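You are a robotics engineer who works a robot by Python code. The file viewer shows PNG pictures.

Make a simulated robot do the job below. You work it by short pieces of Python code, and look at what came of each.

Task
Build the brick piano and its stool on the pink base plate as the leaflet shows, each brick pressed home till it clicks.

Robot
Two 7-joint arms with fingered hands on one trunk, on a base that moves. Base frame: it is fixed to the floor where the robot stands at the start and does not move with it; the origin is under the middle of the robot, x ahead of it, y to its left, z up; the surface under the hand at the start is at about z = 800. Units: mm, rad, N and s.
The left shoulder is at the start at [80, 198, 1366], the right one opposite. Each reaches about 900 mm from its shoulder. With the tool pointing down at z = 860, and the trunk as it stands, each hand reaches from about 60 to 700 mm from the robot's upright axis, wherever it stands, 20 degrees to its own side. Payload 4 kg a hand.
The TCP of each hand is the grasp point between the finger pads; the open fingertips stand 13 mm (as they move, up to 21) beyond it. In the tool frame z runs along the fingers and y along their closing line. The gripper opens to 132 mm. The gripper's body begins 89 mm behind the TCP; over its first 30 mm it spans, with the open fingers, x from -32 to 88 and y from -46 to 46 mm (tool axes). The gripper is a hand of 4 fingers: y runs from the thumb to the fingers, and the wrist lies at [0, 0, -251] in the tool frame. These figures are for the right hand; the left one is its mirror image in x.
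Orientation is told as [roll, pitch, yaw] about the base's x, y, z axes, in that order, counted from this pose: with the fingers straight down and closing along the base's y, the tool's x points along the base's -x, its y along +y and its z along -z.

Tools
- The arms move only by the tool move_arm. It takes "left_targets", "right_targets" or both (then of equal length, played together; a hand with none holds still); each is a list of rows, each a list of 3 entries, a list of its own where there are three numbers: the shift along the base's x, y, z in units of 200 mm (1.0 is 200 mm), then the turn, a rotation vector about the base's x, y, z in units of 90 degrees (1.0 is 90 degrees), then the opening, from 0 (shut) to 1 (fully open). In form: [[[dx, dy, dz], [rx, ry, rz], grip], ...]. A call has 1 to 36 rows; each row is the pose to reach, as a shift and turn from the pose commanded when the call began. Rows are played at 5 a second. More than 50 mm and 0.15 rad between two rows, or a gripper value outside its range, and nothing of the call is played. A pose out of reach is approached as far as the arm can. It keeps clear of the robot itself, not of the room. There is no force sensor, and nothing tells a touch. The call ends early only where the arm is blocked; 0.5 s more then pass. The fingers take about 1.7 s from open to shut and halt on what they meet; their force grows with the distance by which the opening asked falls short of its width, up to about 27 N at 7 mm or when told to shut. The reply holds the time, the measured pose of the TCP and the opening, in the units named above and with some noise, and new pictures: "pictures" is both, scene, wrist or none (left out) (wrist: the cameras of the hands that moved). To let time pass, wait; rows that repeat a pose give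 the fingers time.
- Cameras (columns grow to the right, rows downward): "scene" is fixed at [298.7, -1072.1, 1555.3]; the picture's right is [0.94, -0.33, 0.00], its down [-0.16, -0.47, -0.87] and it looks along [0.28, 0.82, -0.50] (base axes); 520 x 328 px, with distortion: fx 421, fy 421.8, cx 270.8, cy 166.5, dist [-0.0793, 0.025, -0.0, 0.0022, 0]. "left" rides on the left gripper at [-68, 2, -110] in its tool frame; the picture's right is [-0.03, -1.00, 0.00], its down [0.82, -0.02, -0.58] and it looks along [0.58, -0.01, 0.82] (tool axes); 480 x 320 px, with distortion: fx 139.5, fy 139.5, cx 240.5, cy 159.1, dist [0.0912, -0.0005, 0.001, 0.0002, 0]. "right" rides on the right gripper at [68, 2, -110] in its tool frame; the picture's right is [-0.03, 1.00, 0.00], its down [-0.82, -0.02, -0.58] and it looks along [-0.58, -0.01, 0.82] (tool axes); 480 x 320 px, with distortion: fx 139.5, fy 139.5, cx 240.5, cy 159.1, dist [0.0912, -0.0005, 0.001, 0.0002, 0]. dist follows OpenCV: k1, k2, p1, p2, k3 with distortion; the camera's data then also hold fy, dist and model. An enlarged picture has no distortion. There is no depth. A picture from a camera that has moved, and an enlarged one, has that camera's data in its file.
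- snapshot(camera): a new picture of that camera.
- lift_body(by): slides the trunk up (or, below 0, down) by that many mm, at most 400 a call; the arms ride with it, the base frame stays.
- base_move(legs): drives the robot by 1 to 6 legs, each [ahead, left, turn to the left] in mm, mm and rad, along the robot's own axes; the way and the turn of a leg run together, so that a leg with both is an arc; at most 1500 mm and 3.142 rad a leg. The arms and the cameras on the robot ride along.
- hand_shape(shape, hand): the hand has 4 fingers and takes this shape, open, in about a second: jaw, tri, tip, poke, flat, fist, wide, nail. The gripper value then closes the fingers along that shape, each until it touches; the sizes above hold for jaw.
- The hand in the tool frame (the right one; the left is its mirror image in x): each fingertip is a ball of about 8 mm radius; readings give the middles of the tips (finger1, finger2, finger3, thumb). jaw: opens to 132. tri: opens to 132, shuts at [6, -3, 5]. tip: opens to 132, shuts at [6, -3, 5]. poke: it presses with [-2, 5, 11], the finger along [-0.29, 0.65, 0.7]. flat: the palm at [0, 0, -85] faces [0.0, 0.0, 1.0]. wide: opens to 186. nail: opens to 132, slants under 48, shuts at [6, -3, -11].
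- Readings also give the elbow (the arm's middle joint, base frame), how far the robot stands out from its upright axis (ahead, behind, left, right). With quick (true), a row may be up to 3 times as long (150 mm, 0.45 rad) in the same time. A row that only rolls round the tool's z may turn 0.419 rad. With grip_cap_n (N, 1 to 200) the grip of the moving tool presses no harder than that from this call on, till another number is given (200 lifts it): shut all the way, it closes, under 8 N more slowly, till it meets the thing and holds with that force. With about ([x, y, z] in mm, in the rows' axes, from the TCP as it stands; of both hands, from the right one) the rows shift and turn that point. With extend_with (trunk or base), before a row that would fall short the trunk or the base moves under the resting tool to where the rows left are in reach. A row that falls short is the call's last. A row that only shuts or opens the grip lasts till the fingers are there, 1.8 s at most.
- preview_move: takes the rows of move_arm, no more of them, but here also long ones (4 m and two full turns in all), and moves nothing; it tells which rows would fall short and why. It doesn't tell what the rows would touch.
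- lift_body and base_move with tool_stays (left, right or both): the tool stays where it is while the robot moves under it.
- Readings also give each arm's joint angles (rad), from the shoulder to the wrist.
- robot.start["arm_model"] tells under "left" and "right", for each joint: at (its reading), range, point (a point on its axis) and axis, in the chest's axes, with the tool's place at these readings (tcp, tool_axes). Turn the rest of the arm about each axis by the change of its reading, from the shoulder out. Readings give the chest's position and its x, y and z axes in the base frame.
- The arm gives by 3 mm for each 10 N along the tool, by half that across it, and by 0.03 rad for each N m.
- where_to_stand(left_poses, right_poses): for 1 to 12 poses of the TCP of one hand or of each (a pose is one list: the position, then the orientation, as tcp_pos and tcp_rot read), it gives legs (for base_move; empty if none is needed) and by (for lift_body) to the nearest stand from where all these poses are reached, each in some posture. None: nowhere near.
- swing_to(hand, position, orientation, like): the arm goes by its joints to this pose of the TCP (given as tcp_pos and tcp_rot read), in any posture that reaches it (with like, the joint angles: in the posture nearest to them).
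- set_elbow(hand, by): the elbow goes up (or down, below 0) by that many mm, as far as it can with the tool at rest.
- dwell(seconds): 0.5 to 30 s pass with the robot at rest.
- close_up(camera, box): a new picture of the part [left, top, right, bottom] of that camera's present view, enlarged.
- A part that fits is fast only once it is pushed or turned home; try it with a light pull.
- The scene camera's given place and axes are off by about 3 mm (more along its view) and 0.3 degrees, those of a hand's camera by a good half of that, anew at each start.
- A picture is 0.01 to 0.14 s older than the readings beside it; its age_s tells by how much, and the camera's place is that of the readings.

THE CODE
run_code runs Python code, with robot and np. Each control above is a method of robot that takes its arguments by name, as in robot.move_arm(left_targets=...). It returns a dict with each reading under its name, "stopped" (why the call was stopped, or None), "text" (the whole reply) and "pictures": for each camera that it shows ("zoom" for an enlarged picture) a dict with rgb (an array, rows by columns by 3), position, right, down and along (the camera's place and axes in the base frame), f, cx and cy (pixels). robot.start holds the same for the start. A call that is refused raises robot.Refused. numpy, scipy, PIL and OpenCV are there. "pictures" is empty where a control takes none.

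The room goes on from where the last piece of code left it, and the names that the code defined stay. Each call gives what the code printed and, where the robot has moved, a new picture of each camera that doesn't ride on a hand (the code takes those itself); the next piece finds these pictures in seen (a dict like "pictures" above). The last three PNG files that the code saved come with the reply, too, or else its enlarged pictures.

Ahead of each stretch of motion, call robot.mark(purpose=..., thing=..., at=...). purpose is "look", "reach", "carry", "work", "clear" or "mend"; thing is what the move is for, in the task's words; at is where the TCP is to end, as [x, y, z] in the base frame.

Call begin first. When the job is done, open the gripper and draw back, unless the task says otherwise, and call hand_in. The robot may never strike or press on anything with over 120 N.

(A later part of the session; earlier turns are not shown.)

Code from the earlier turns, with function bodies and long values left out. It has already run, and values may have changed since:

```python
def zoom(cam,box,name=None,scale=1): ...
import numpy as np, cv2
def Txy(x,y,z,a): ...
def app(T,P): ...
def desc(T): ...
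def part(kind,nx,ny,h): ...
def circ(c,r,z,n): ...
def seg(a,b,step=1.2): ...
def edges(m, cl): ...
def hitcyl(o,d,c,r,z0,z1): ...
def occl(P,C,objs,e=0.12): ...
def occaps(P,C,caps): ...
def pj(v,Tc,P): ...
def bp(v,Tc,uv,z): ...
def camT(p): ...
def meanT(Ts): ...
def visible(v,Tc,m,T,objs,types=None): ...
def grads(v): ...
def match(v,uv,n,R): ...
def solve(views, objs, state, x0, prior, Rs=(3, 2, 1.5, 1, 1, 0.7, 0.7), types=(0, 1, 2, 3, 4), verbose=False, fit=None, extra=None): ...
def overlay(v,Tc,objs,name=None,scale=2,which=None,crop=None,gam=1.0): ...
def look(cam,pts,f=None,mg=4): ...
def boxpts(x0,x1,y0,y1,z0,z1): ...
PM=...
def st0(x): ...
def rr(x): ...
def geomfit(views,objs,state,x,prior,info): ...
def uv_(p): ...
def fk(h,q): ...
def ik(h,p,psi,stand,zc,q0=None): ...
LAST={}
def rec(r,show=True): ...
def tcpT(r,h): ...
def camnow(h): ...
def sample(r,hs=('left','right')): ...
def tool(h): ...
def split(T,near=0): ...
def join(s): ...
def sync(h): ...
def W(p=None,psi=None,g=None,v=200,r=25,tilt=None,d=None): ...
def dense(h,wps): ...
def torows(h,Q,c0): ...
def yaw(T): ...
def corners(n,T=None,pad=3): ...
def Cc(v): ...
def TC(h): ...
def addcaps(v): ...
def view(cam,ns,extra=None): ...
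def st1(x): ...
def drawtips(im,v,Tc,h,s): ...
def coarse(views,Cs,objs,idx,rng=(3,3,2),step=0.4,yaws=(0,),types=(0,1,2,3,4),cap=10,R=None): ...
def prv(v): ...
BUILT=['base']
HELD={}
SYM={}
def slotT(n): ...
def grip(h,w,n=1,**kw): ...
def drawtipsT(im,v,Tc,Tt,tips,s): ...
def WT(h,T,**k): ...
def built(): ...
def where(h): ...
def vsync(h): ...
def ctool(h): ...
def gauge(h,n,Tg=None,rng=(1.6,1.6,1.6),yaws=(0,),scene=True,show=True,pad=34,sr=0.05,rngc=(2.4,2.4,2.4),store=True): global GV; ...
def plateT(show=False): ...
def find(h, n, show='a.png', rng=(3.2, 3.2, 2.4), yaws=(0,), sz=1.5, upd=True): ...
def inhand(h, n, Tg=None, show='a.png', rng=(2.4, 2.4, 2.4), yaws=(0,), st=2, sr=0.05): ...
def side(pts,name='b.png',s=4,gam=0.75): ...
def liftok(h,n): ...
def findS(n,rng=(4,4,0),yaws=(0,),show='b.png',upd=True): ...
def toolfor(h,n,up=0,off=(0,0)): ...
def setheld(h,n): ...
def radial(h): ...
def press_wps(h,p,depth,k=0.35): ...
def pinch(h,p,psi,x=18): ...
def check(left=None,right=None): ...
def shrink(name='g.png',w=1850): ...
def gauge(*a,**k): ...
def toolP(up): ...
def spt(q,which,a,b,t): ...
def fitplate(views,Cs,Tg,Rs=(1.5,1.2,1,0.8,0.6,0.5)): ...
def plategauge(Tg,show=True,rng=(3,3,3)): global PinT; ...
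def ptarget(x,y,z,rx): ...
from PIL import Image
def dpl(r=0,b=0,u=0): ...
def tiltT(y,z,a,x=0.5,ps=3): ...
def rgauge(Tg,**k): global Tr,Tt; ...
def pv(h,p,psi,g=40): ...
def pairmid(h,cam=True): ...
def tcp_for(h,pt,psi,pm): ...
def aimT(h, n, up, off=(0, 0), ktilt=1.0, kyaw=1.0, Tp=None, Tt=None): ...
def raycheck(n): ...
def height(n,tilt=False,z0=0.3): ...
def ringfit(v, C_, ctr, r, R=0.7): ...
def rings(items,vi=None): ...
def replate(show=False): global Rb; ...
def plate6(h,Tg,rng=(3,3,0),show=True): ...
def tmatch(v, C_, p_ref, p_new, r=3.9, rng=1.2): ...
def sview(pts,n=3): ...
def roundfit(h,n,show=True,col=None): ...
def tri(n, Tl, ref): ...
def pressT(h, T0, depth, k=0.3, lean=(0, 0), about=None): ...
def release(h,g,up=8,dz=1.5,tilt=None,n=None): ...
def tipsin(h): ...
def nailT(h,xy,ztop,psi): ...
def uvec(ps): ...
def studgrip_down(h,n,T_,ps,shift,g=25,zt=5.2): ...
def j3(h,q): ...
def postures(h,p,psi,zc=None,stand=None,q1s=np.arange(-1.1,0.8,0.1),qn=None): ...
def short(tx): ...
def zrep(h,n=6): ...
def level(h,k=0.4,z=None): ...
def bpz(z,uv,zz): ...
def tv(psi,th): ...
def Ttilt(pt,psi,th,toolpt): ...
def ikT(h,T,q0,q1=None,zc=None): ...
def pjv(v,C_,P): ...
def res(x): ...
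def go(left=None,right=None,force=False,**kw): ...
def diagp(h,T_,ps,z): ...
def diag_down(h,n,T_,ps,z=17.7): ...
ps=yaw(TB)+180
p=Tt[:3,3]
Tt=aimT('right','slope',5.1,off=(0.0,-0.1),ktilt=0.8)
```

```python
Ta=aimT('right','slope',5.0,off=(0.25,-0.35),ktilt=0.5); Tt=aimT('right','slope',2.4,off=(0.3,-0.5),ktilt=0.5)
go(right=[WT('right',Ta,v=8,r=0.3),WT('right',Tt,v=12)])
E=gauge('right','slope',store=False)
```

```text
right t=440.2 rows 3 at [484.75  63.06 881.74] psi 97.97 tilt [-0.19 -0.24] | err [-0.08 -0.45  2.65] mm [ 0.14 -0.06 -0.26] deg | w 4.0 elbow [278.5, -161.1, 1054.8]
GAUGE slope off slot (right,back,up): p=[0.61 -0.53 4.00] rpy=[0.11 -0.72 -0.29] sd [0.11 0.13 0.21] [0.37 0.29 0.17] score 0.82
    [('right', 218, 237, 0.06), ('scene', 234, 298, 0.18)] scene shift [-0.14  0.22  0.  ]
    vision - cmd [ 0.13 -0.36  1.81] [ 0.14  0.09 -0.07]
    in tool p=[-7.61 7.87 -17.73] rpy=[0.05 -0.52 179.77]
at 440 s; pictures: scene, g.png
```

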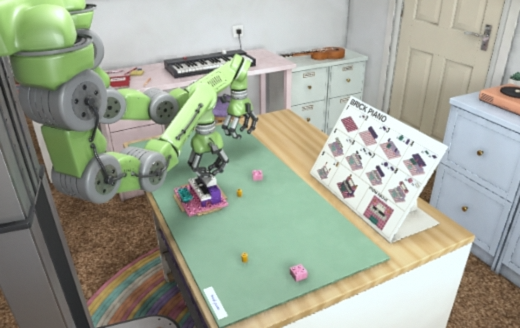

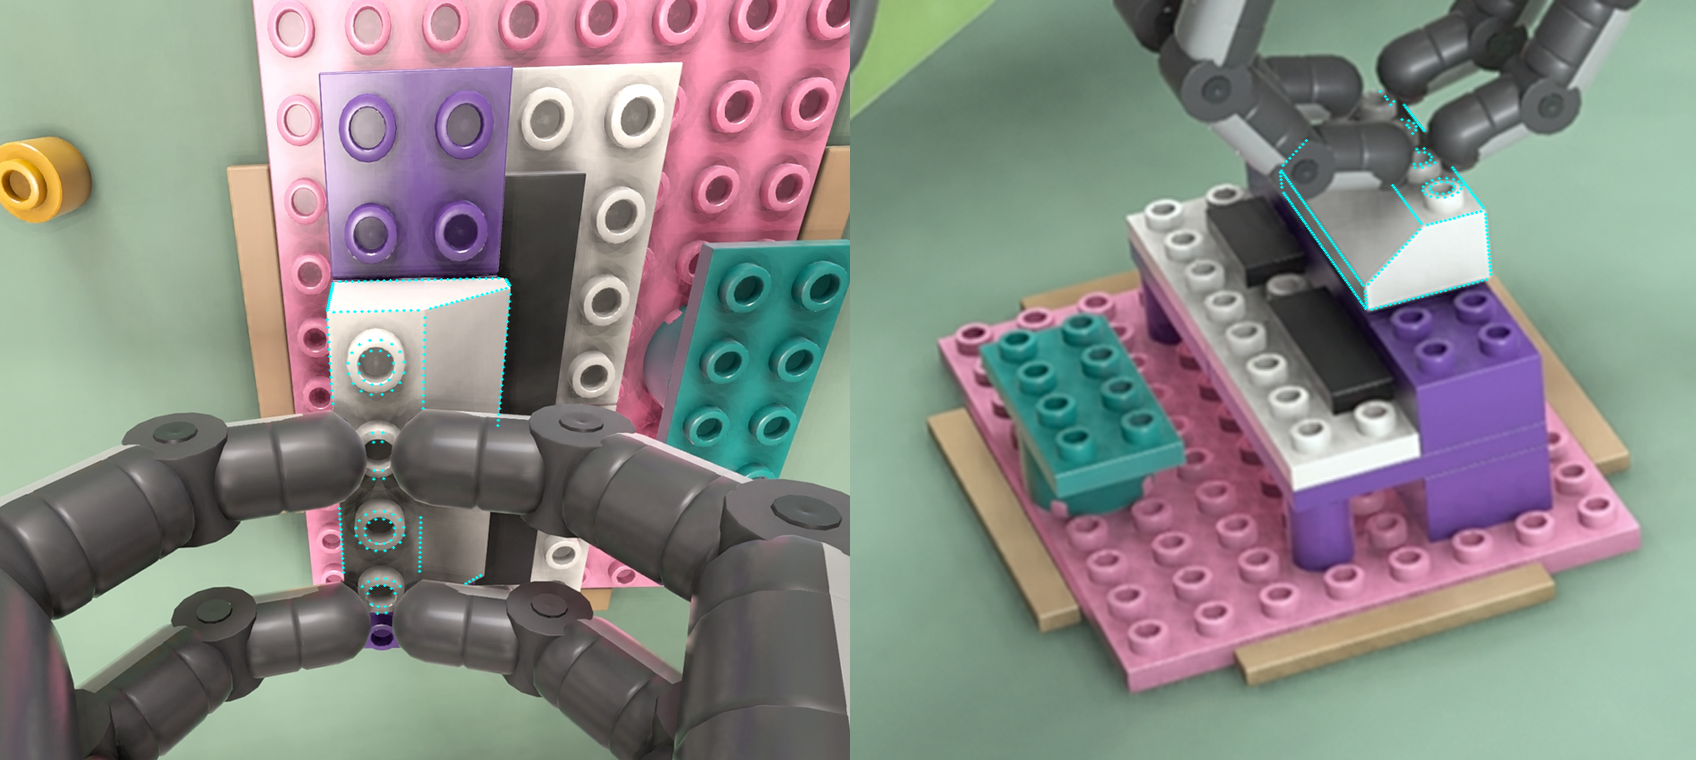

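```python
go(right=[W(d=dpl(-0.75,0.65,0.2),v=6)])
E=gauge('right','slope',store=False,show=False); Image.new('RGB',(8,8)).save('n.png')
```

```text
right t=440.6 rows 1 at [485.1   63.48 881.2 ] psi 97.99 tilt [-0.23 -0.17] | err [-0.26 -0.87  1.91] mm [ 0.1   0.   -0.24] deg | w 4.0 elbow [283.6, -159.7, 1052.7]
GAUGE slope off slot (right,back,up): p=[-0.02 -0.09 3.37] rpy=[0.02 -0.71 -0.09] sd [0.11 0.13 0.2 ] [0.37 0.28 0.17] score 0.84
    [('right', 217, 234, 0.06), ('scene', 238, 299, 0.16)] scene shift [-0.09  0.5   0.  ]
    vision - cmd [-0.11 -0.59  1.09] [ 0.08  0.13 -0.  ]
    in tool p=[-7.51 7.80 -17.86] rpy=[0.01 -0.45 179.90]
at 441 s; pictures: scene, n.png
```

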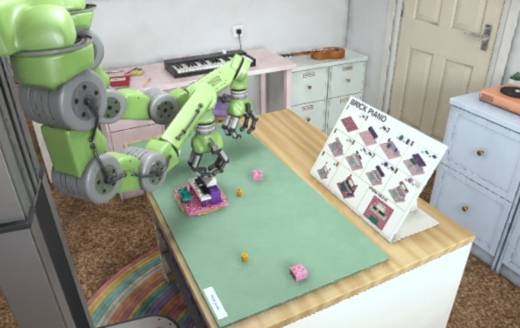

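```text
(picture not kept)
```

```python
T0=ctool('right')
robot.mark(purpose='work',thing='white 2x4 slope',at=[float(x) for x in toolfor('right','slope',0)[:3,3]])
Tq=Txy(*dpl(0.5,-2.4,0),0)@pressT('right',T0,19,k=0.3,lean=(2.2,-1.5))
go(right=[WT('right',Tq,v=24)])
E=gauge('right','slope',Tg=slotT('slope')@Txy(0,0,0.6,0),rng=(1.2,1.2,2),store=False); tipsin('right'); height('slope',tilt=True)
```

```text
right t=442.0 rows 5 at [484.55  63.73 873.46] psi 98.25 tilt [ 2.51 -2.32] | err [ 5.22  4.54 13.17] mm [ 0.45 -0.98  0.02] deg | w 8.1 elbow [270.8, -170.5, 1043.3]
GAUGE slope off slot (right,back,up): p=[-0.00 -0.19 -0.15] rpy=[-0.25 -0.76 -0.02] sd [0.12 0.13 0.21] [0.38 0.28 0.17] score 0.80
    [('right', 216, 229, 0.06), ('scene', 199, 271, 0.15)] scene shift [-0.02  0.56  0.  ]
    vision - cmd [ 5.08  4.37 13.87] [ 0.38 -0.8   0.31]
    in tool p=[-8.05 7.73 -14.51] rpy=[-2.73 -2.87 179.75]
tips in part [[11.7, -2.8, 26.9], [-24.6, -2.5, 27.2], [-24.4, 17.0, 29.0], [12.0, 17.3, 28.1]]
HEIGHT slope right+scene -0.20±0.18 tilt [ 0.37 -0.81] | right -0.26±0.21 tilt [ 0.38 -0.83] | scene -0.10±0.40 tilt [-0.03 -0.75]
at 442 s; pictures: scene, g.png
```

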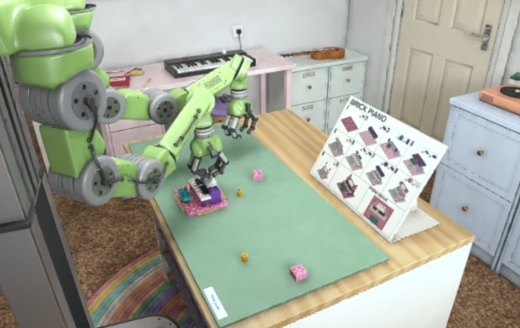

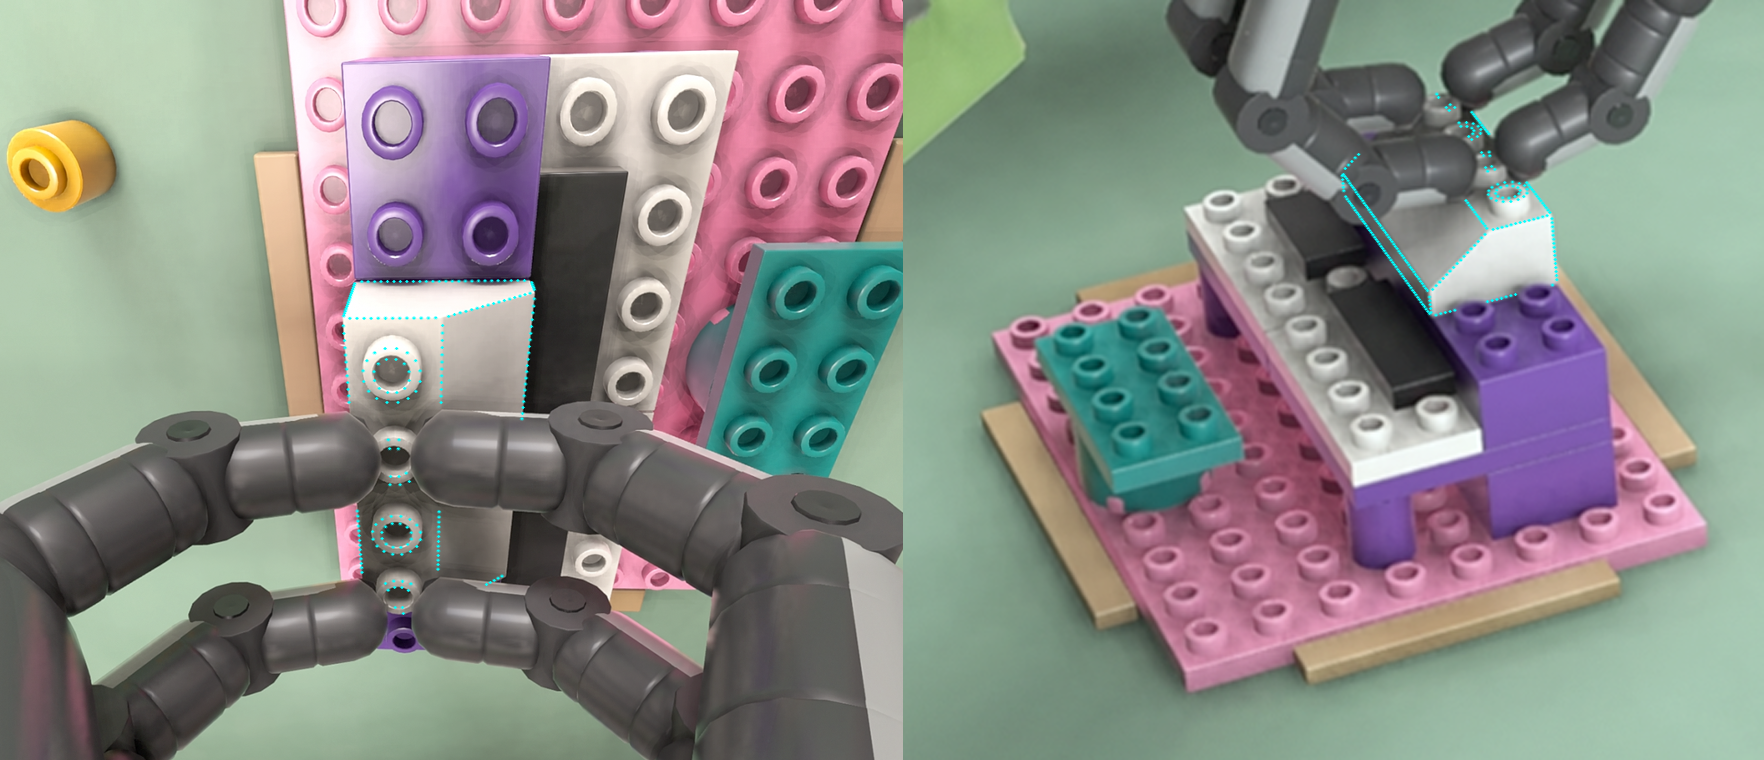

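```python
robot.mark(purpose='clear',thing='white 2x4 slope',at=[float(x) for x in tool('right')[:3,3]+[0,0,14]])
release('right',16,up=12,dz=2.8)
HELD['right']=None
replate()
E=gauge('right','slope',Tg=slotT('slope'),rng=(0.8,0.8,0.8),store=False,show=False); height('slope',tilt=True)
z=zoom('scene',[196,166,226,192]); im=(255*(z['rgb']/255.)**0.9).astype(np.uint8); Image.fromarray(im).resize((im.shape[1]*5//2,im.shape[0]*5//2),Image.LANCZOS).save('a.png')
vs,Cs,Tl=GV; Image.fromarray(overlay(vs[0],Cs[0],built()+[(PM['slope'],slotT('slope'))],None,1.6,gam=0.9,which=[len(BUILT)])).save('b.png')
```

```text
vision - cmd [ 5.08  4.37 13.87] [ 0.38 -0.8   0.31]
right t=442.8 rows 3 at [483.98  63.67 876.78] psi 97.97 tilt [ 2.67 -2.27] | err [-0.43  0.1  -0.17] mm [ 0.23 -0.13 -0.25] deg | w 5.5 elbow [271.9, -168.2, 1041.4]
[[18.5, 16.8, -10.6], [-17.9, 15.7, -11.4], [-17.3, -16.3, -9.4], [18.9, -15.7, -11.3]]
right t=445.0 rows 2 at [482.5   63.62 889.59] psi 98.03 tilt [ 2.75 -2.27] | err [-1.92  0.05  0.63] mm [ 0.31 -0.12 -0.2 ] deg | w 15.9 elbow [275.4, -169.7, 1047.6]
plate moved [-0.76 -0.68] deg 0.05 score 0.82 vs home p=[0.66 -0.29 0.00] rpy=[0.00 0.00 0.11]
GAUGE slope off slot (right,back,up): p=[-0.08 -0.23 0.08] rpy=[-0.44 0.07 0.00] sd [0.12 0.11 0.18] [0.33 0.24 0.13] score 0.79
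    [('right', 337, 346, 0.07), ('scene', 301, 367, 0.24)] scene shift [-0.07 -0.12 -0.  ]
    vision - cmd [-0.67 -1.1   0.07] [ 0.24 -0.05 -0.13]
    in tool p=[-8.24 8.42 -29.10] rpy=[-3.00 -2.27 -179.76]
HEIGHT slope right+scene 0.10±0.14 tilt [ 0.3  -0.15] | right 0.09±0.16 tilt [0.29 0.01] | scene 0.05±0.32 tilt [ 0.1  -0.48]
at 445 s; pictures: scene, a.png, b.png
```

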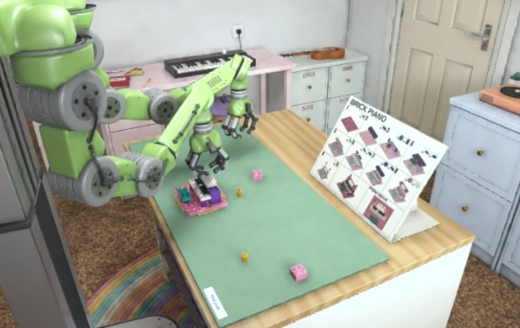

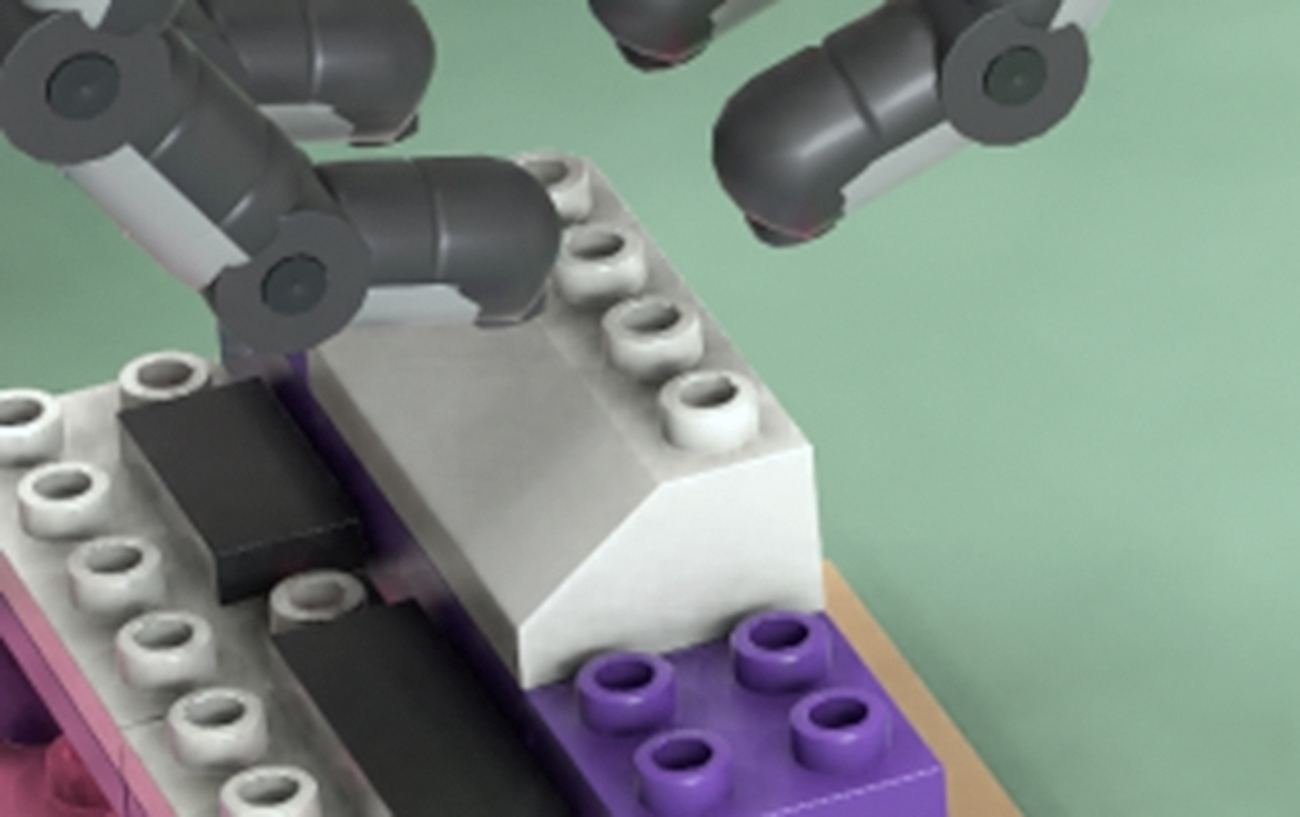

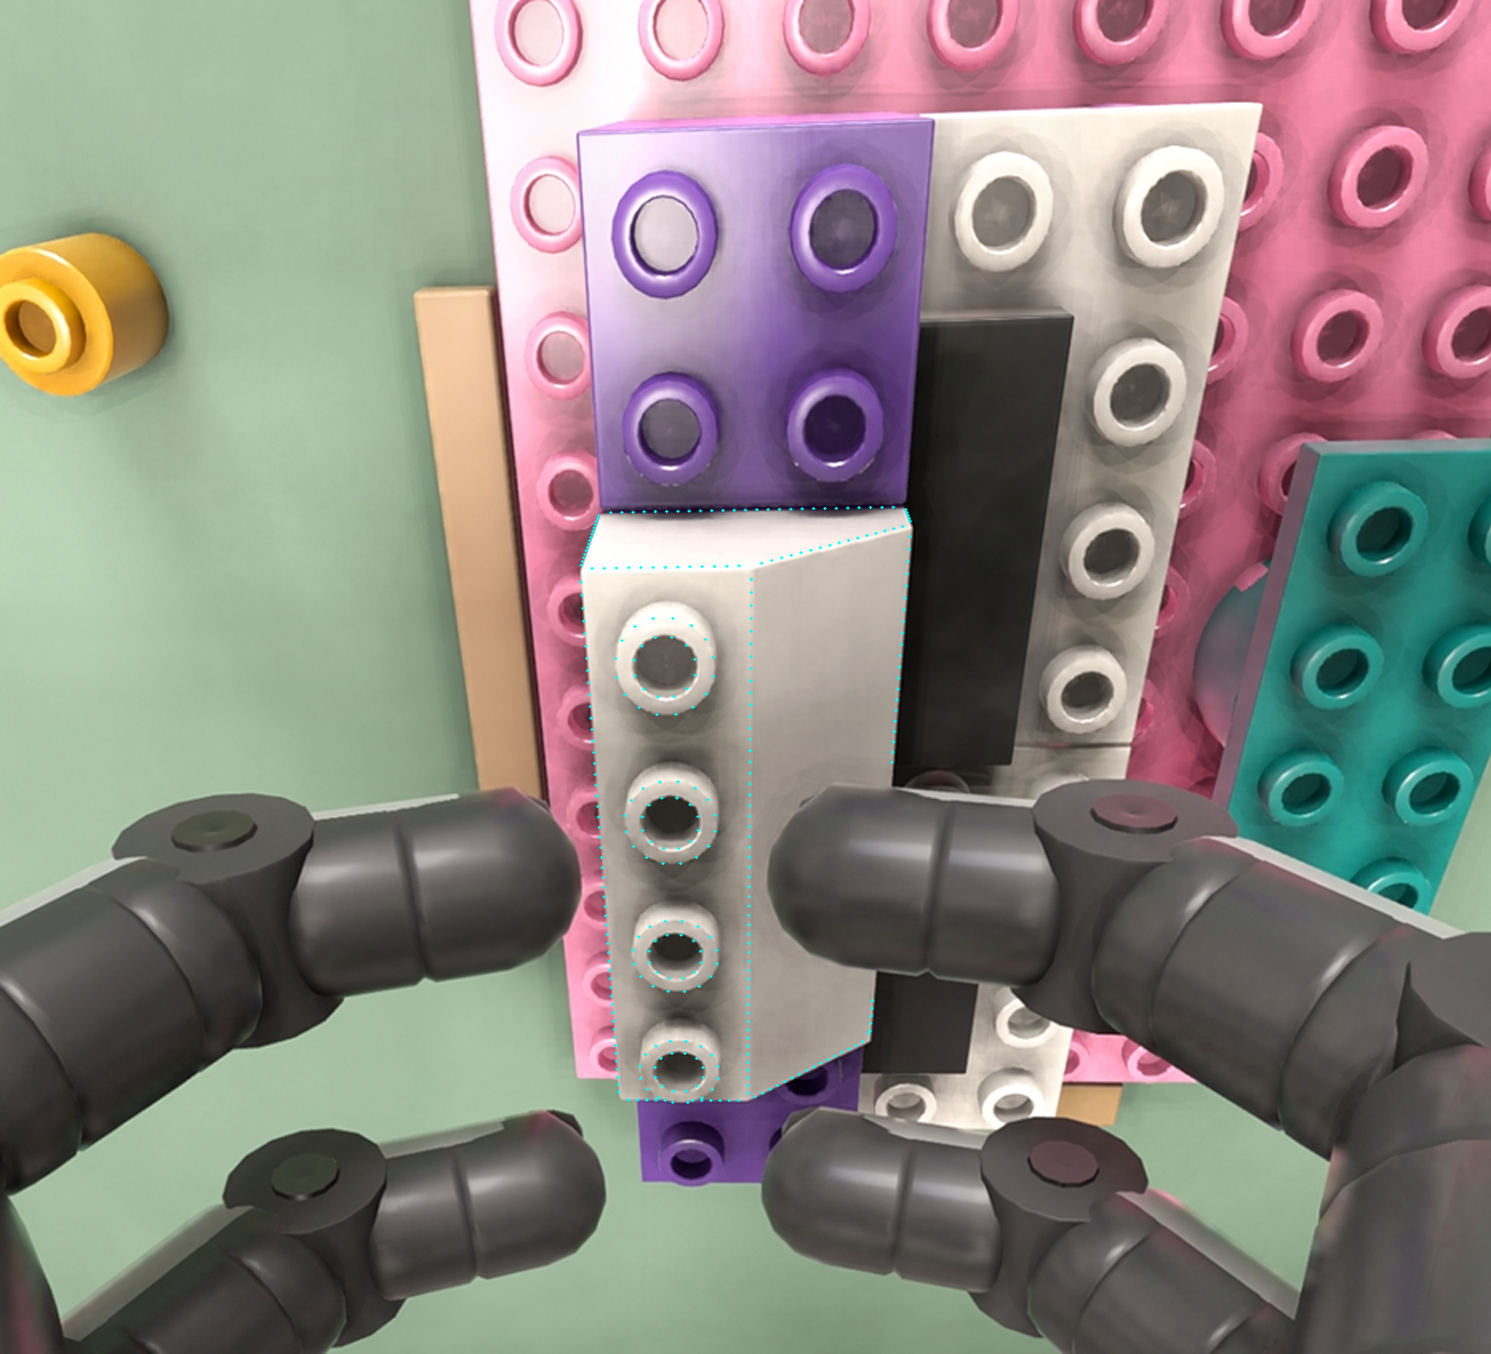

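```python
BUILT.append('slope')
T_=findS('ka',show=None); ps=yaw(T_)+45; p=diagp('right',T_,ps,17.7); print(ps,p)
robot.mark(purpose='reach',thing='pink 2x2 brick',at=[float(x) for x in p])
go(right=[W(d=[10,-10,12],tilt=[0,0],v=80,r=10),W(p+[-6,22,52],psi=ps,g=34,v=260,r=22),W(p+[0,0,17],v=50)])
TB=find('right','ka',rng=(4,4,2.4),yaws=(-1.5,0,1.5))
```

```text
view 0 obj 0 n 297 / 308 med 0.24 px (0.10 mm)
scene ka p=[611.80 -370.12 807.99] rpy=[0.00 0.00 7.31] moved [0.03 0.09] score 0.94
52.31410049045025 [ 600.79456648 -384.36664792  825.68522276]
right t=448.4 rows 14 at [ 602.05 -385.62  842.52] psi 52.29 tilt [-0.13 -0.18] | err [ 1.25 -1.25 -0.16] mm [-0.13 -0.18 -0.02] deg | w 33.1 elbow [302.1, -317.3, 1037.1]
 view 0 obj 0 n 294 / 316 med 0.23 px (0.05 mm)
found ka p=[611.28 -368.27 808.06] rpy=[0.00 0.00 7.31] vs map [-0.52  1.85  0.07] cmd-rep [-1.25  1.25  0.16] sd [0.15 0.19 0.35 0.  ] score 0.85
at 448 s; pictures: scene, a.png
```

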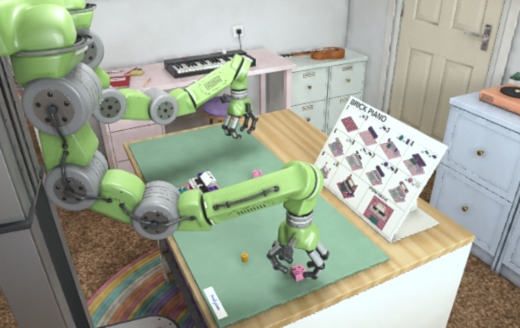

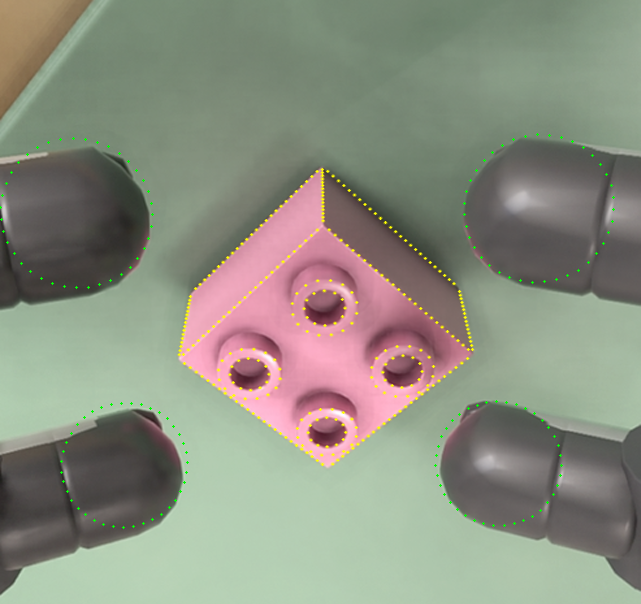

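```python
ps=yaw(TB)+45
TBs=Txy(*(-0.9*uvec(ps)),0)@TB
p=diagp('right',TBs,ps,17.4)-0.3*radial('right')
go(right=[W(p+[0,0,6],psi=ps,tilt=[0,0],v=30,r=1),W(p,v=18)])
T=inhand('right','ka',TB,rng=(2,2,2.4),show='b.png',sr=0.02); tipsin('right')
```

```text
right t=449.5 rows 4 at [ 599.84 -383.33  825.81] psi 52.26 tilt [-0.12 -0.16] | err [ 0.4  -0.19  0.35] mm [-0.12 -0.16 -0.05] deg | w 33.1 elbow [298.1, -315.9, 1034.7]
 view 0 obj 0 n 275 / 286 med 0.18 px (0.03 mm)
held ka in tool p=[19.79 -1.53 -17.96] rpy=[0.24 -0.08 -44.90] sd [0.22 0.18 0.3 ] [0.3  0.34 0.24] score 0.89
tips in part [[-45.2, -7.3, 27.6], [-18.5, 17.2, 28.1], [14.6, -18.0, 28.8], [-10.8, -43.9, 29.4]]
at 450 s; pictures: scene, b.png
```

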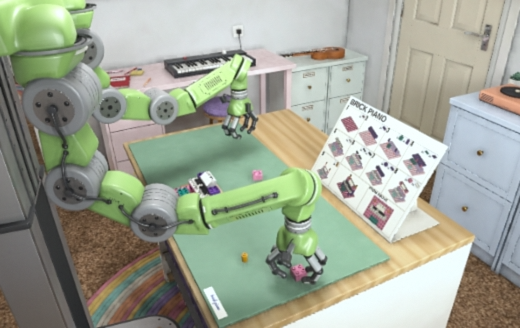

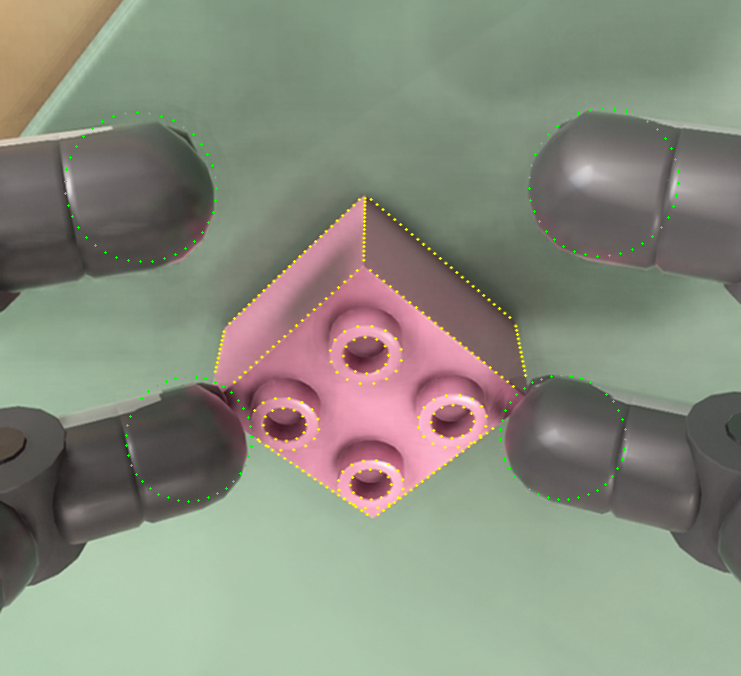

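```python
go(right=[W(d=1.1*uvec(ps)-1.3*uvec(ps+90)+[0,0,-0.2],v=10)])
r=grip('right',19,grip_cap_n=5)
SYM['ka']=90
robot.mark(purpose='carry',thing='pink 2x2 brick',at=[float(x) for x in toolfor('right','ka',0)[:3,3]])
go(right=[W(d=[0,0,10],v=30)])
T=inhand('right','ka',rng=(2.4,2.4,2.4),yaws=(-2,0,2),show='b.png'); tipsin('right'); print(desc(toolfor('right','ka',0)),LAST['right_fingertips'])
```

```text
right t=450.9 rows 1 at [ 599.   -380.79  825.55] psi 52.33 tilt [-0.02 -0.23] | err [-2.13  2.28  0.29] mm [-0.02 -0.23  0.02] deg | w 33.1 elbow [298.1, -315.9, 1034.7]
right t=452.2 width 23.1 tips [[17.8, 12.7, -12.9], [-18.2, 20.8, -10.9], [-17.7, -21.6, -10.6], [19.6, -17.7, -11.7]] off [-0.5   0.21  1.87]
right t=452.9 rows 2 at [ 600.32 -381.81  834.71] psi 52.29 tilt [-0.02 -0.17] | err [-0.82  1.26 -0.55] mm [-0.02 -0.17 -0.02] deg | w 22.7 elbow [299.6, -312.4, 1036.7]
 view 0 obj 0 n 230 / 238 med 0.22 px (0.04 mm)
held ka in tool p=[18.12 -0.74 -19.05] rpy=[-0.34 -0.14 -44.77] sd [0.29 0.2  0.37] [0.36 0.43 0.27] score 0.84
tips in part [[-34.9, -15.9, 31.9], [-14.5, 15.0, 29.0], [14.4, -14.1, 29.6], [-14.8, -38.8, 30.6]]
p=[473.43 -7.17 878.20] rpy=[179.66 0.14 -126.95] [[17.8, 12.7, -12.9], [-18.4, 20.3, -9.8], [-18.5, -20.7, -10.7], [19.6, -17.7, -11.7]]
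at 453 s; pictures: scene, b.png
```

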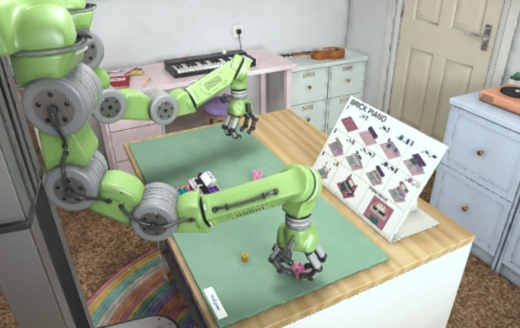

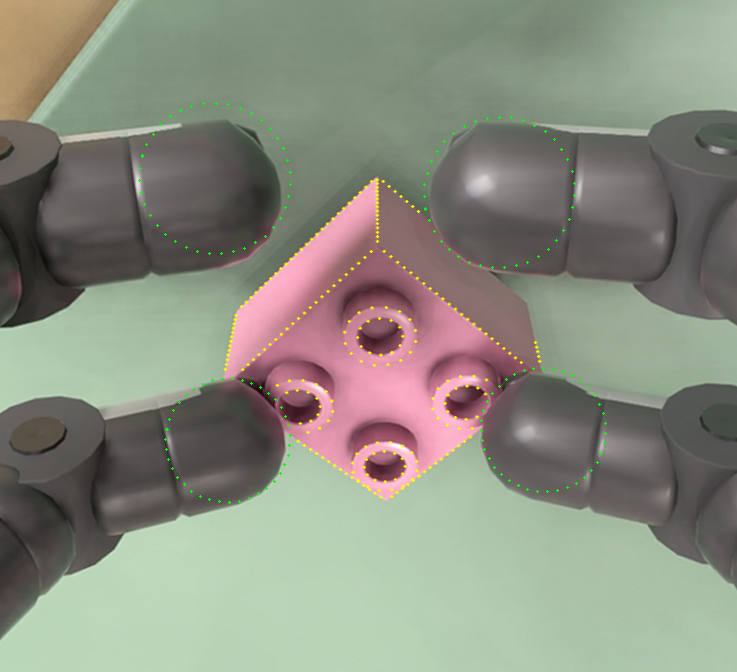

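```python
Tt=toolfor('right','ka',9,off=(3,0.3)); p=Tt[:3,3]
go(right=[W(d=[-5,14,24],v=70,r=15),W(p+dpl(30,8,7),psi=53,v=190,r=15),WT('right',Tt,v=45)])
E=gauge('right','ka')
```

```text
right t=456.9 rows 15 at [471.93  -8.72 887.04] psi 52.74 tilt [-0.04  0.03] | err [-2.23  1.38 -0.16] mm [-0.36 -0.16 -0.31] deg | w 21.8 elbow [254.1, -206.6, 1030.8]
GAUGE ka off slot (right,back,up): p=[3.08 -1.96 8.72] rpy=[-1.24 -0.81 -0.31] sd [0.22 0.19 0.29] [0.34 0.41 0.26] score 0.88
    [('right', 235, 242, 0.04), ('scene', 133, 169, 0.14)] scene shift [-0.02 -0.21 -0.  ]
    vision - cmd [-1.89  0.1  -0.29] [-0.27 -0.12 -0.3 ]
    in tool p=[17.57 -0.60 -19.01] rpy=[-0.86 1.17 -44.80]
at 457 s; pictures: scene, g.png
```

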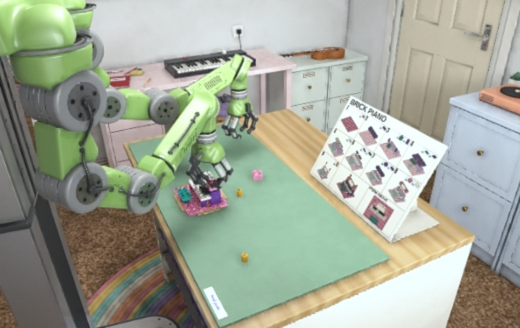

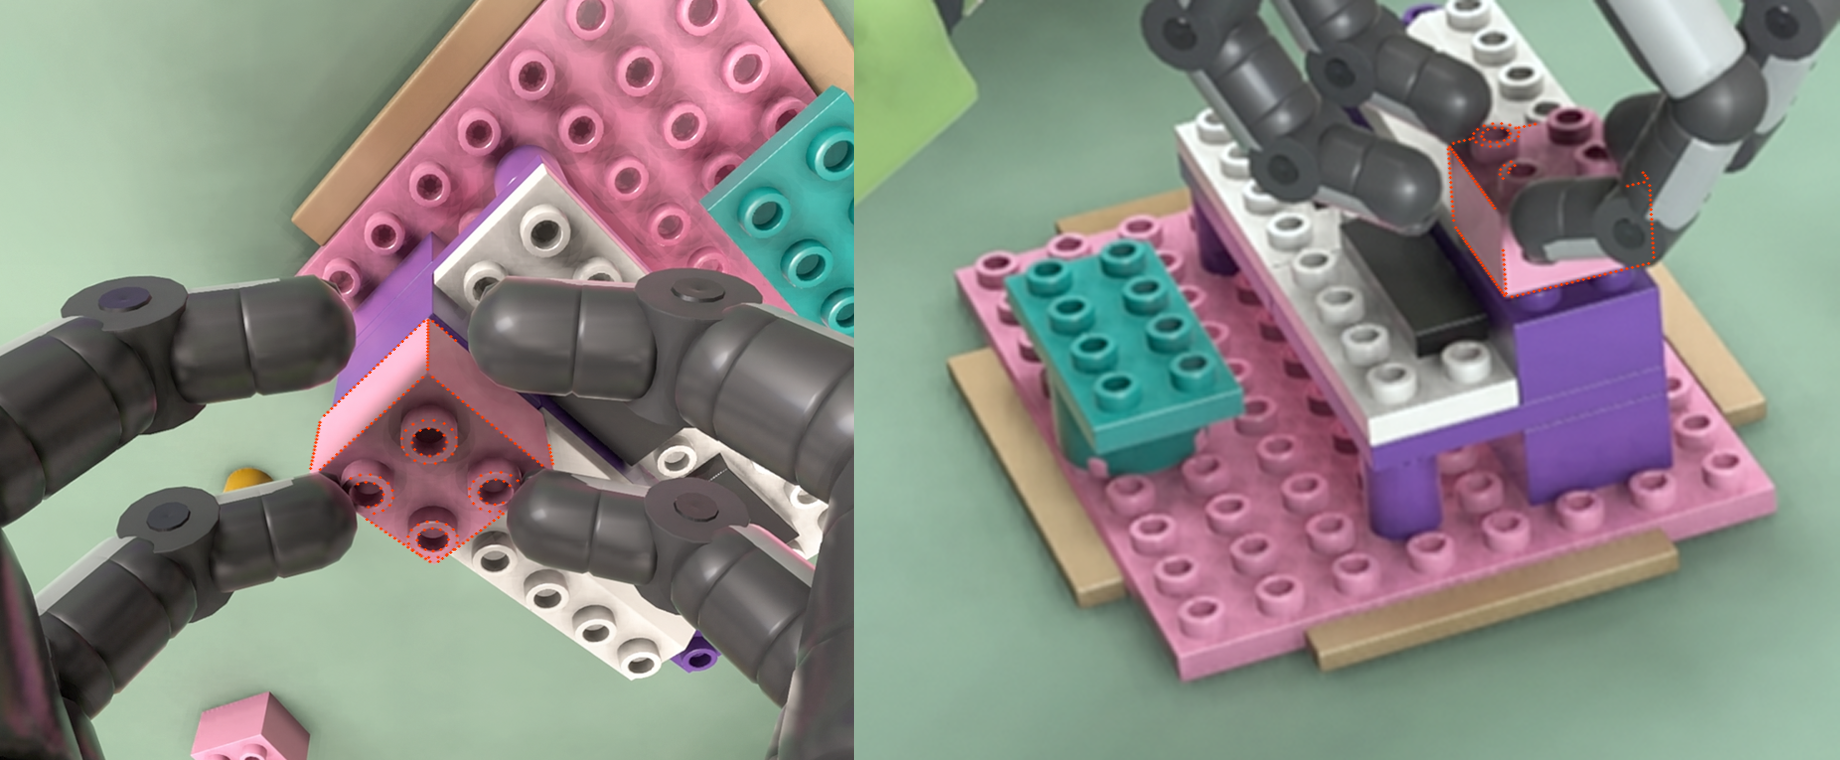

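```python
Tt=aimT('right','ka',5.2,off=(0.4,0),ktilt=0.9)
go(right=[WT('right',Tt,v=18)])
E=gauge('right','ka',show=False); Image.new('RGB',(8,8)).save('n.png')
```

```text
right t=457.8 rows 2 at [474.71  -7.01 882.26] psi 53.29 tilt [ 0.95 -0.86] | err [ 1.13  0.4  -0.73] mm [0.03 0.06 0.21] deg | w 21.8 elbow [255.0, -208.4, 1030.2]
GAUGE ka off slot (right,back,up): p=[0.76 -0.11 4.92] rpy=[-0.25 -0.04 0.23] sd [0.23 0.19 0.28] [0.33 0.4  0.26] score 0.90
    [('right', 238, 244, 0.04), ('scene', 138, 174, 0.18)] scene shift [-0.03 -0.19 -0.  ]
    vision - cmd [ 0.05 -0.39 -0.32] [0.1  0.17 0.21]
    in tool p=[17.52 -0.64 -18.96] rpy=[-0.93 1.15 -44.79]
at 458 s; pictures: scene, n.png
```

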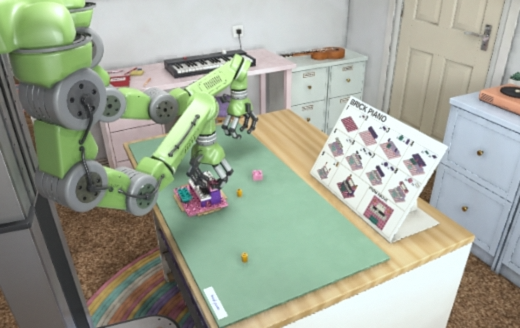

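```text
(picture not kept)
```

```python
Ta=aimT('right','ka',4.8,off=(-0.2,0),ktilt=0.6); Tt=aimT('right','ka',2.3,off=(-0.25,0),ktilt=0.6)
go(right=[WT('right',Ta,v=8,r=0.3),WT('right',Tt,v=12)])
E=gauge('right','ka',store=False,show=False); Image.new('RGB',(8,8)).save('n.png')
```

```text
right t=458.4 rows 2 at [473.43  -6.11 880.46] psi 53.33 tilt [ 1.1  -0.95] | err [-0.06  0.64  0.45] mm [ 0.04 -0.04  0.27] deg | w 21.8 elbow [253.4, -207.6, 1028.9]
GAUGE ka off slot (right,back,up): p=[-0.03 0.14 3.46] rpy=[-1.04 -0.21 0.16] sd [0.23 0.19 0.28] [0.33 0.4  0.26] score 0.89
    [('right', 235, 243, 0.03), ('scene', 128, 165, 0.14)] scene shift [-0.03 -0.19 -0.  ]
    vision - cmd [ 0.59 -0.11  0.99] [0.06 0.11 0.19]
    in tool p=[17.21 -0.45 -18.77] rpy=[-1.19 2.00 -44.84]
at 458 s; pictures: scene, n.png
```

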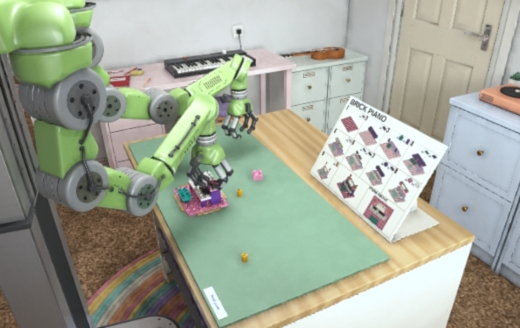

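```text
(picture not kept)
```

```python
T0=ctool('right')
robot.mark(purpose='work',thing='pink 2x2 brick',at=[float(x) for x in toolfor('right','ka',0)[:3,3]])
Tq=pressT('right',T0,17.5,k=0.3,lean=(-0.8,0.6),about=app(T0,np.array([-18,0,0.])))
go(right=[WT('right',Tq,v=22)])
E=gauge('right','ka',Tg=slotT('ka')@Txy(0,0,0.4,0),rng=(1.2,1.2,1.6),store=False); tipsin('right'); height('ka',tilt=True)
```

```text
right t=459.7 rows 5 at [474.06  -5.64 874.65] psi 52.86 tilt [ 1.27 -1.47] | err [ 4.36  4.75 11.82] mm [ 1.09 -1.04 -0.2 ] deg | w 24.0 elbow [250.2, -210.2, 1022.8]
GAUGE ka off slot (right,back,up): p=[-0.13 0.18 -0.28] rpy=[0.23 0.33 0.14] sd [0.27 0.22 0.3 ] [0.35 0.42 0.27] score 0.86
    [('right', 221, 227, 0.04), ('scene', 96, 140, 0.2)] scene shift [-0.    0.05 -0.01]
    vision - cmd [ 4.16  3.03 10.49] [ 1.11 -0.99 -0.25]
    in tool p=[17.79 -0.05 -15.00] rpy=[-0.74 1.36 -44.41]
tips in part [[-35.0, -16.1, 26.9], [-15.6, 15.6, 27.8], [14.4, -15.0, 27.6], [-15.0, -39.1, 25.8]]
HEIGHT ka right+scene -0.08±0.13 tilt [ 0.3  -0.08] | right -0.08±0.14 tilt [ 0.3  -0.07] | scene -0.00±0.48 tilt [ 0.38 -0.34]
at 460 s; pictures: scene, g.png
```

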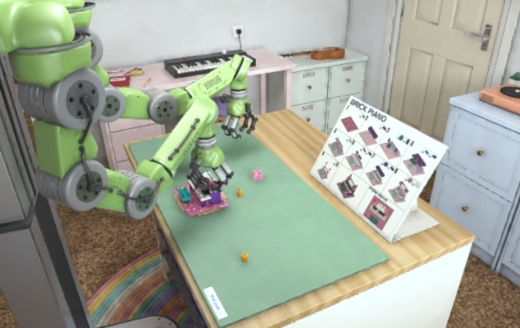

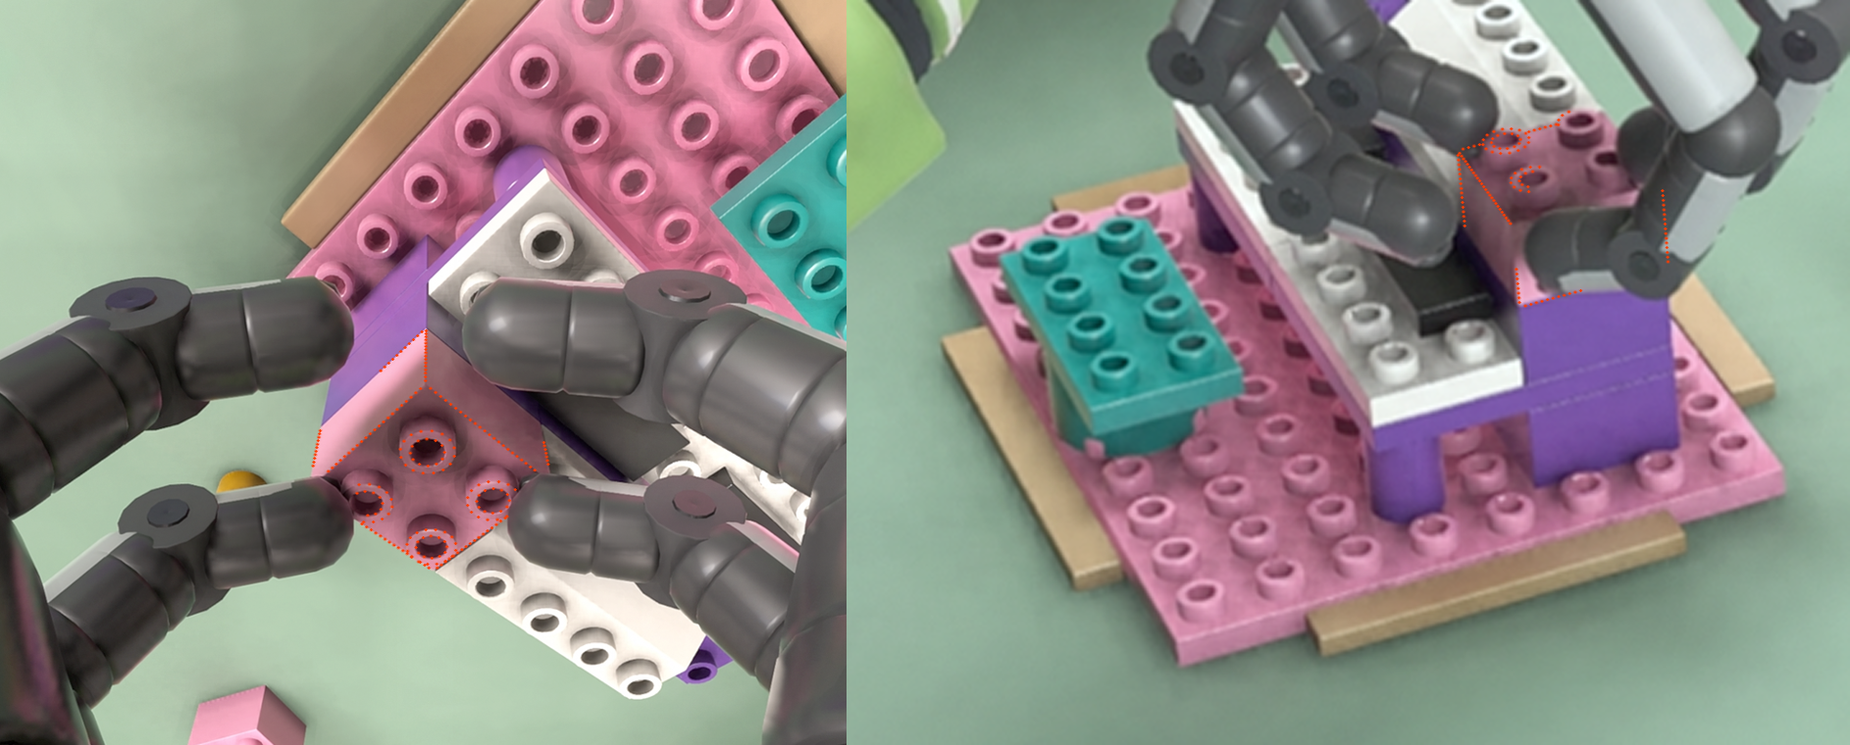

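```python
robot.mark(purpose='clear',thing='pink 2x2 brick',at=[float(x) for x in tool('right')[:3,3]+[0,0,14]])
release('right',35,up=11,dz=3.2)
HELD['right']=None
replate()
E=gauge('right','ka',Tg=slotT('ka'),rng=(0.8,0.8,0.8),store=False,show=False); height('ka',tilt=True)
BUILT.append('ka')
z=zoom('scene',[196,166,232,200]); im=(255*(z['rgb']/255.)**0.8).astype(np.uint8); Image.fromarray(im).resize((im.shape[1]*2,im.shape[0]*2),Image.LANCZOS).save('a.png')
T_=findS('kb',show=None); G2=findS('g2',show=None); G1=findS('g1',show=None)
```

```text
vision - cmd [ 4.16  3.03 10.49] [ 1.11 -0.99 -0.25]
right t=460.5 rows 2 at [475.78  -7.22 877.44] psi 52.91 tilt [ 1.37 -1.35] | err [1.93 0.14 0.93] mm [ 0.07  0.07 -0.16] deg | w 22.0 elbow [250.7, -210.5, 1026.6]
[[18.5, 25.2, -9.6], [-18.5, 25.8, -11.1], [-18.5, -24.8, -11.4], [19.0, -26.3, -10.6]]
right t=462.2 rows 2 at [475.21  -6.74 888.52] psi 52.89 tilt [ 1.31 -1.51] | err [1.35 0.62 1.01] mm [ 0.02 -0.1  -0.17] deg | w 33.0 elbow [253.4, -210.6, 1031.4]
plate moved [0.28 0.02] deg -0.12 score 0.85 vs home p=[0.67 -0.02 0.00] rpy=[0.00 0.00 -0.01]
GAUGE ka off slot (right,back,up): p=[-0.12 0.14 -0.22] rpy=[0.24 0.02 -0.10] sd [0.17 0.17 0.25] [0.35 0.36 0.25] score 0.88
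    [('right', 305, 313, 0.05), ('scene', 174, 209, 0.21)] scene shift [-0.03 -0.04 -0.01]
    vision - cmd [ 0.96 -0.54  0.6 ] [ 0.18 -0.1  -0.2 ]
    in tool p=[17.10 0.94 -29.79] rpy=[-1.23 1.47 -44.81]
HEIGHT ka right+scene -0.03±0.15 tilt [-0.06 -0.11] | right -0.08±0.16 tilt [-0.09 -0.05] | scene 0.07±0.36 tilt [-0.31 -0.28]
 view 0 obj 0 n 287 / 303 med 0.40 px (0.23 mm)
scene kb p=[656.33 108.13 807.99] rpy=[0.00 0.00 -13.64] moved [0.09 0.15] score 0.93
 view 0 obj 0 n 111 / 127 med 0.47 px (0.20 mm)
scene g2 p=[501.18 -274.83 807.99] rpy=[0.00 0.00 0.01] moved [-0.12 -0.17] score 0.98
 view 0 obj 0 n 104 / 125 med 0.44 px (0.24 mm)
scene g1 p=[568.57 20.08 807.99] rpy=[0.00 0.00 0.01] moved [-0.05 -0.65] score 0.99
at 462 s; pictures: scene, a.png
```

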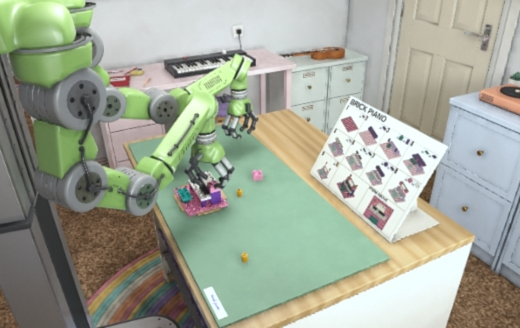

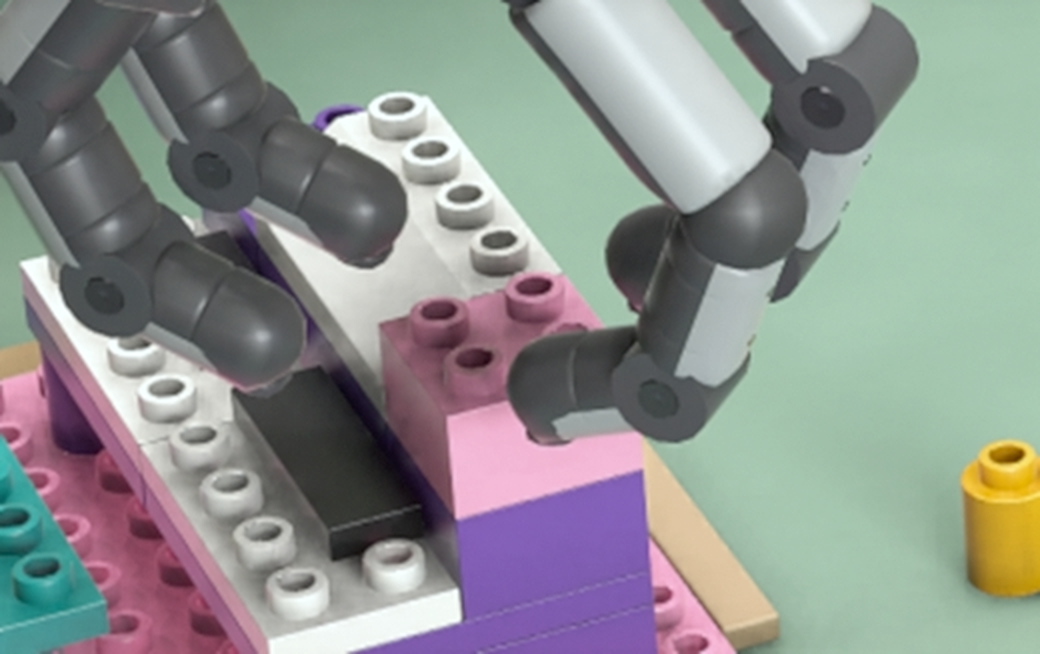

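```python
ps=yaw(T_)+135; p=diagp('left',T_,ps,17.7); print(ps,p)
robot.mark(purpose='reach',thing='second pink 2x2 brick',at=[float(x) for x in p])
go(right=[W(d=[8,-10,22],tilt=[0,0],v=100,r=15),W([600,-220,1020],psi=120,g=26,v=200)],left=[W(p+[0,14,50],psi=ps,g=34,v=90,r=20),W(p+[0,0,17],v=45)])
TB=find('left','kb',rng=(4,4,2.4),yaws=(-1.5,0,1.5))
```

```text
121.3621212647774 [646.95863864 123.49666588 825.68522276]
Traceback (most recent call last):
  File "code316", line 3, in <module>
    go(right=[W(d=[8,-10,22],tilt=[0,0],v=100,r=15),W([600,-220,1020],psi=120,g=26,v=200)],left=[W(p+[0,14,50],psi=ps,g=34,v=90,r=20),W(p+[0,0,17],v=45)])
    ~~^^^^^^^^^^^^^^^^^^^^^^^^^^^^^^^^^^^^^^^^^^^^^^^^^^^^^^^^^^^^^^^^^^^^^^^^^^^^^^^^^^^^^^^^^^^^^^^^^^^^^^^^^^^^^^^^^^^^^^^^^^^^^^^^^^^^^^^^^^^^^^^^^^^^
  File "code266", line 6, in go
    if not ok: raise RuntimeError(tx)
               ^^^^^^^^^^^^^^^^^^^^^^
RuntimeError: right hand would fall short: row 22, 23, 24 (row 22: joint 3, 6 at its end (1 is at the shoulder); short by 8.0 mm and 0.035 rad; the last pose is in reach with the trunk moved by 50.0 mm; with extend_with the robot looks for a place from which the rows are in reach)
left fingertips at the last pose, as now bent (base frame): [[614.0, 125.0, 853.0], [633.0, 94.0, 853.0], [677.0, 120.0, 853.0], [658.0, 151.0, 853.0]]
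right fingertips at the last pose, as now bent (base frame): [[587.0, -248.0, 1031.0], [569.0, -217.0, 1032.0], [614.0, -191.0, 1032.0], [632.0, -223.0, 1032.0]]
at 462 s; pictures: scene
```

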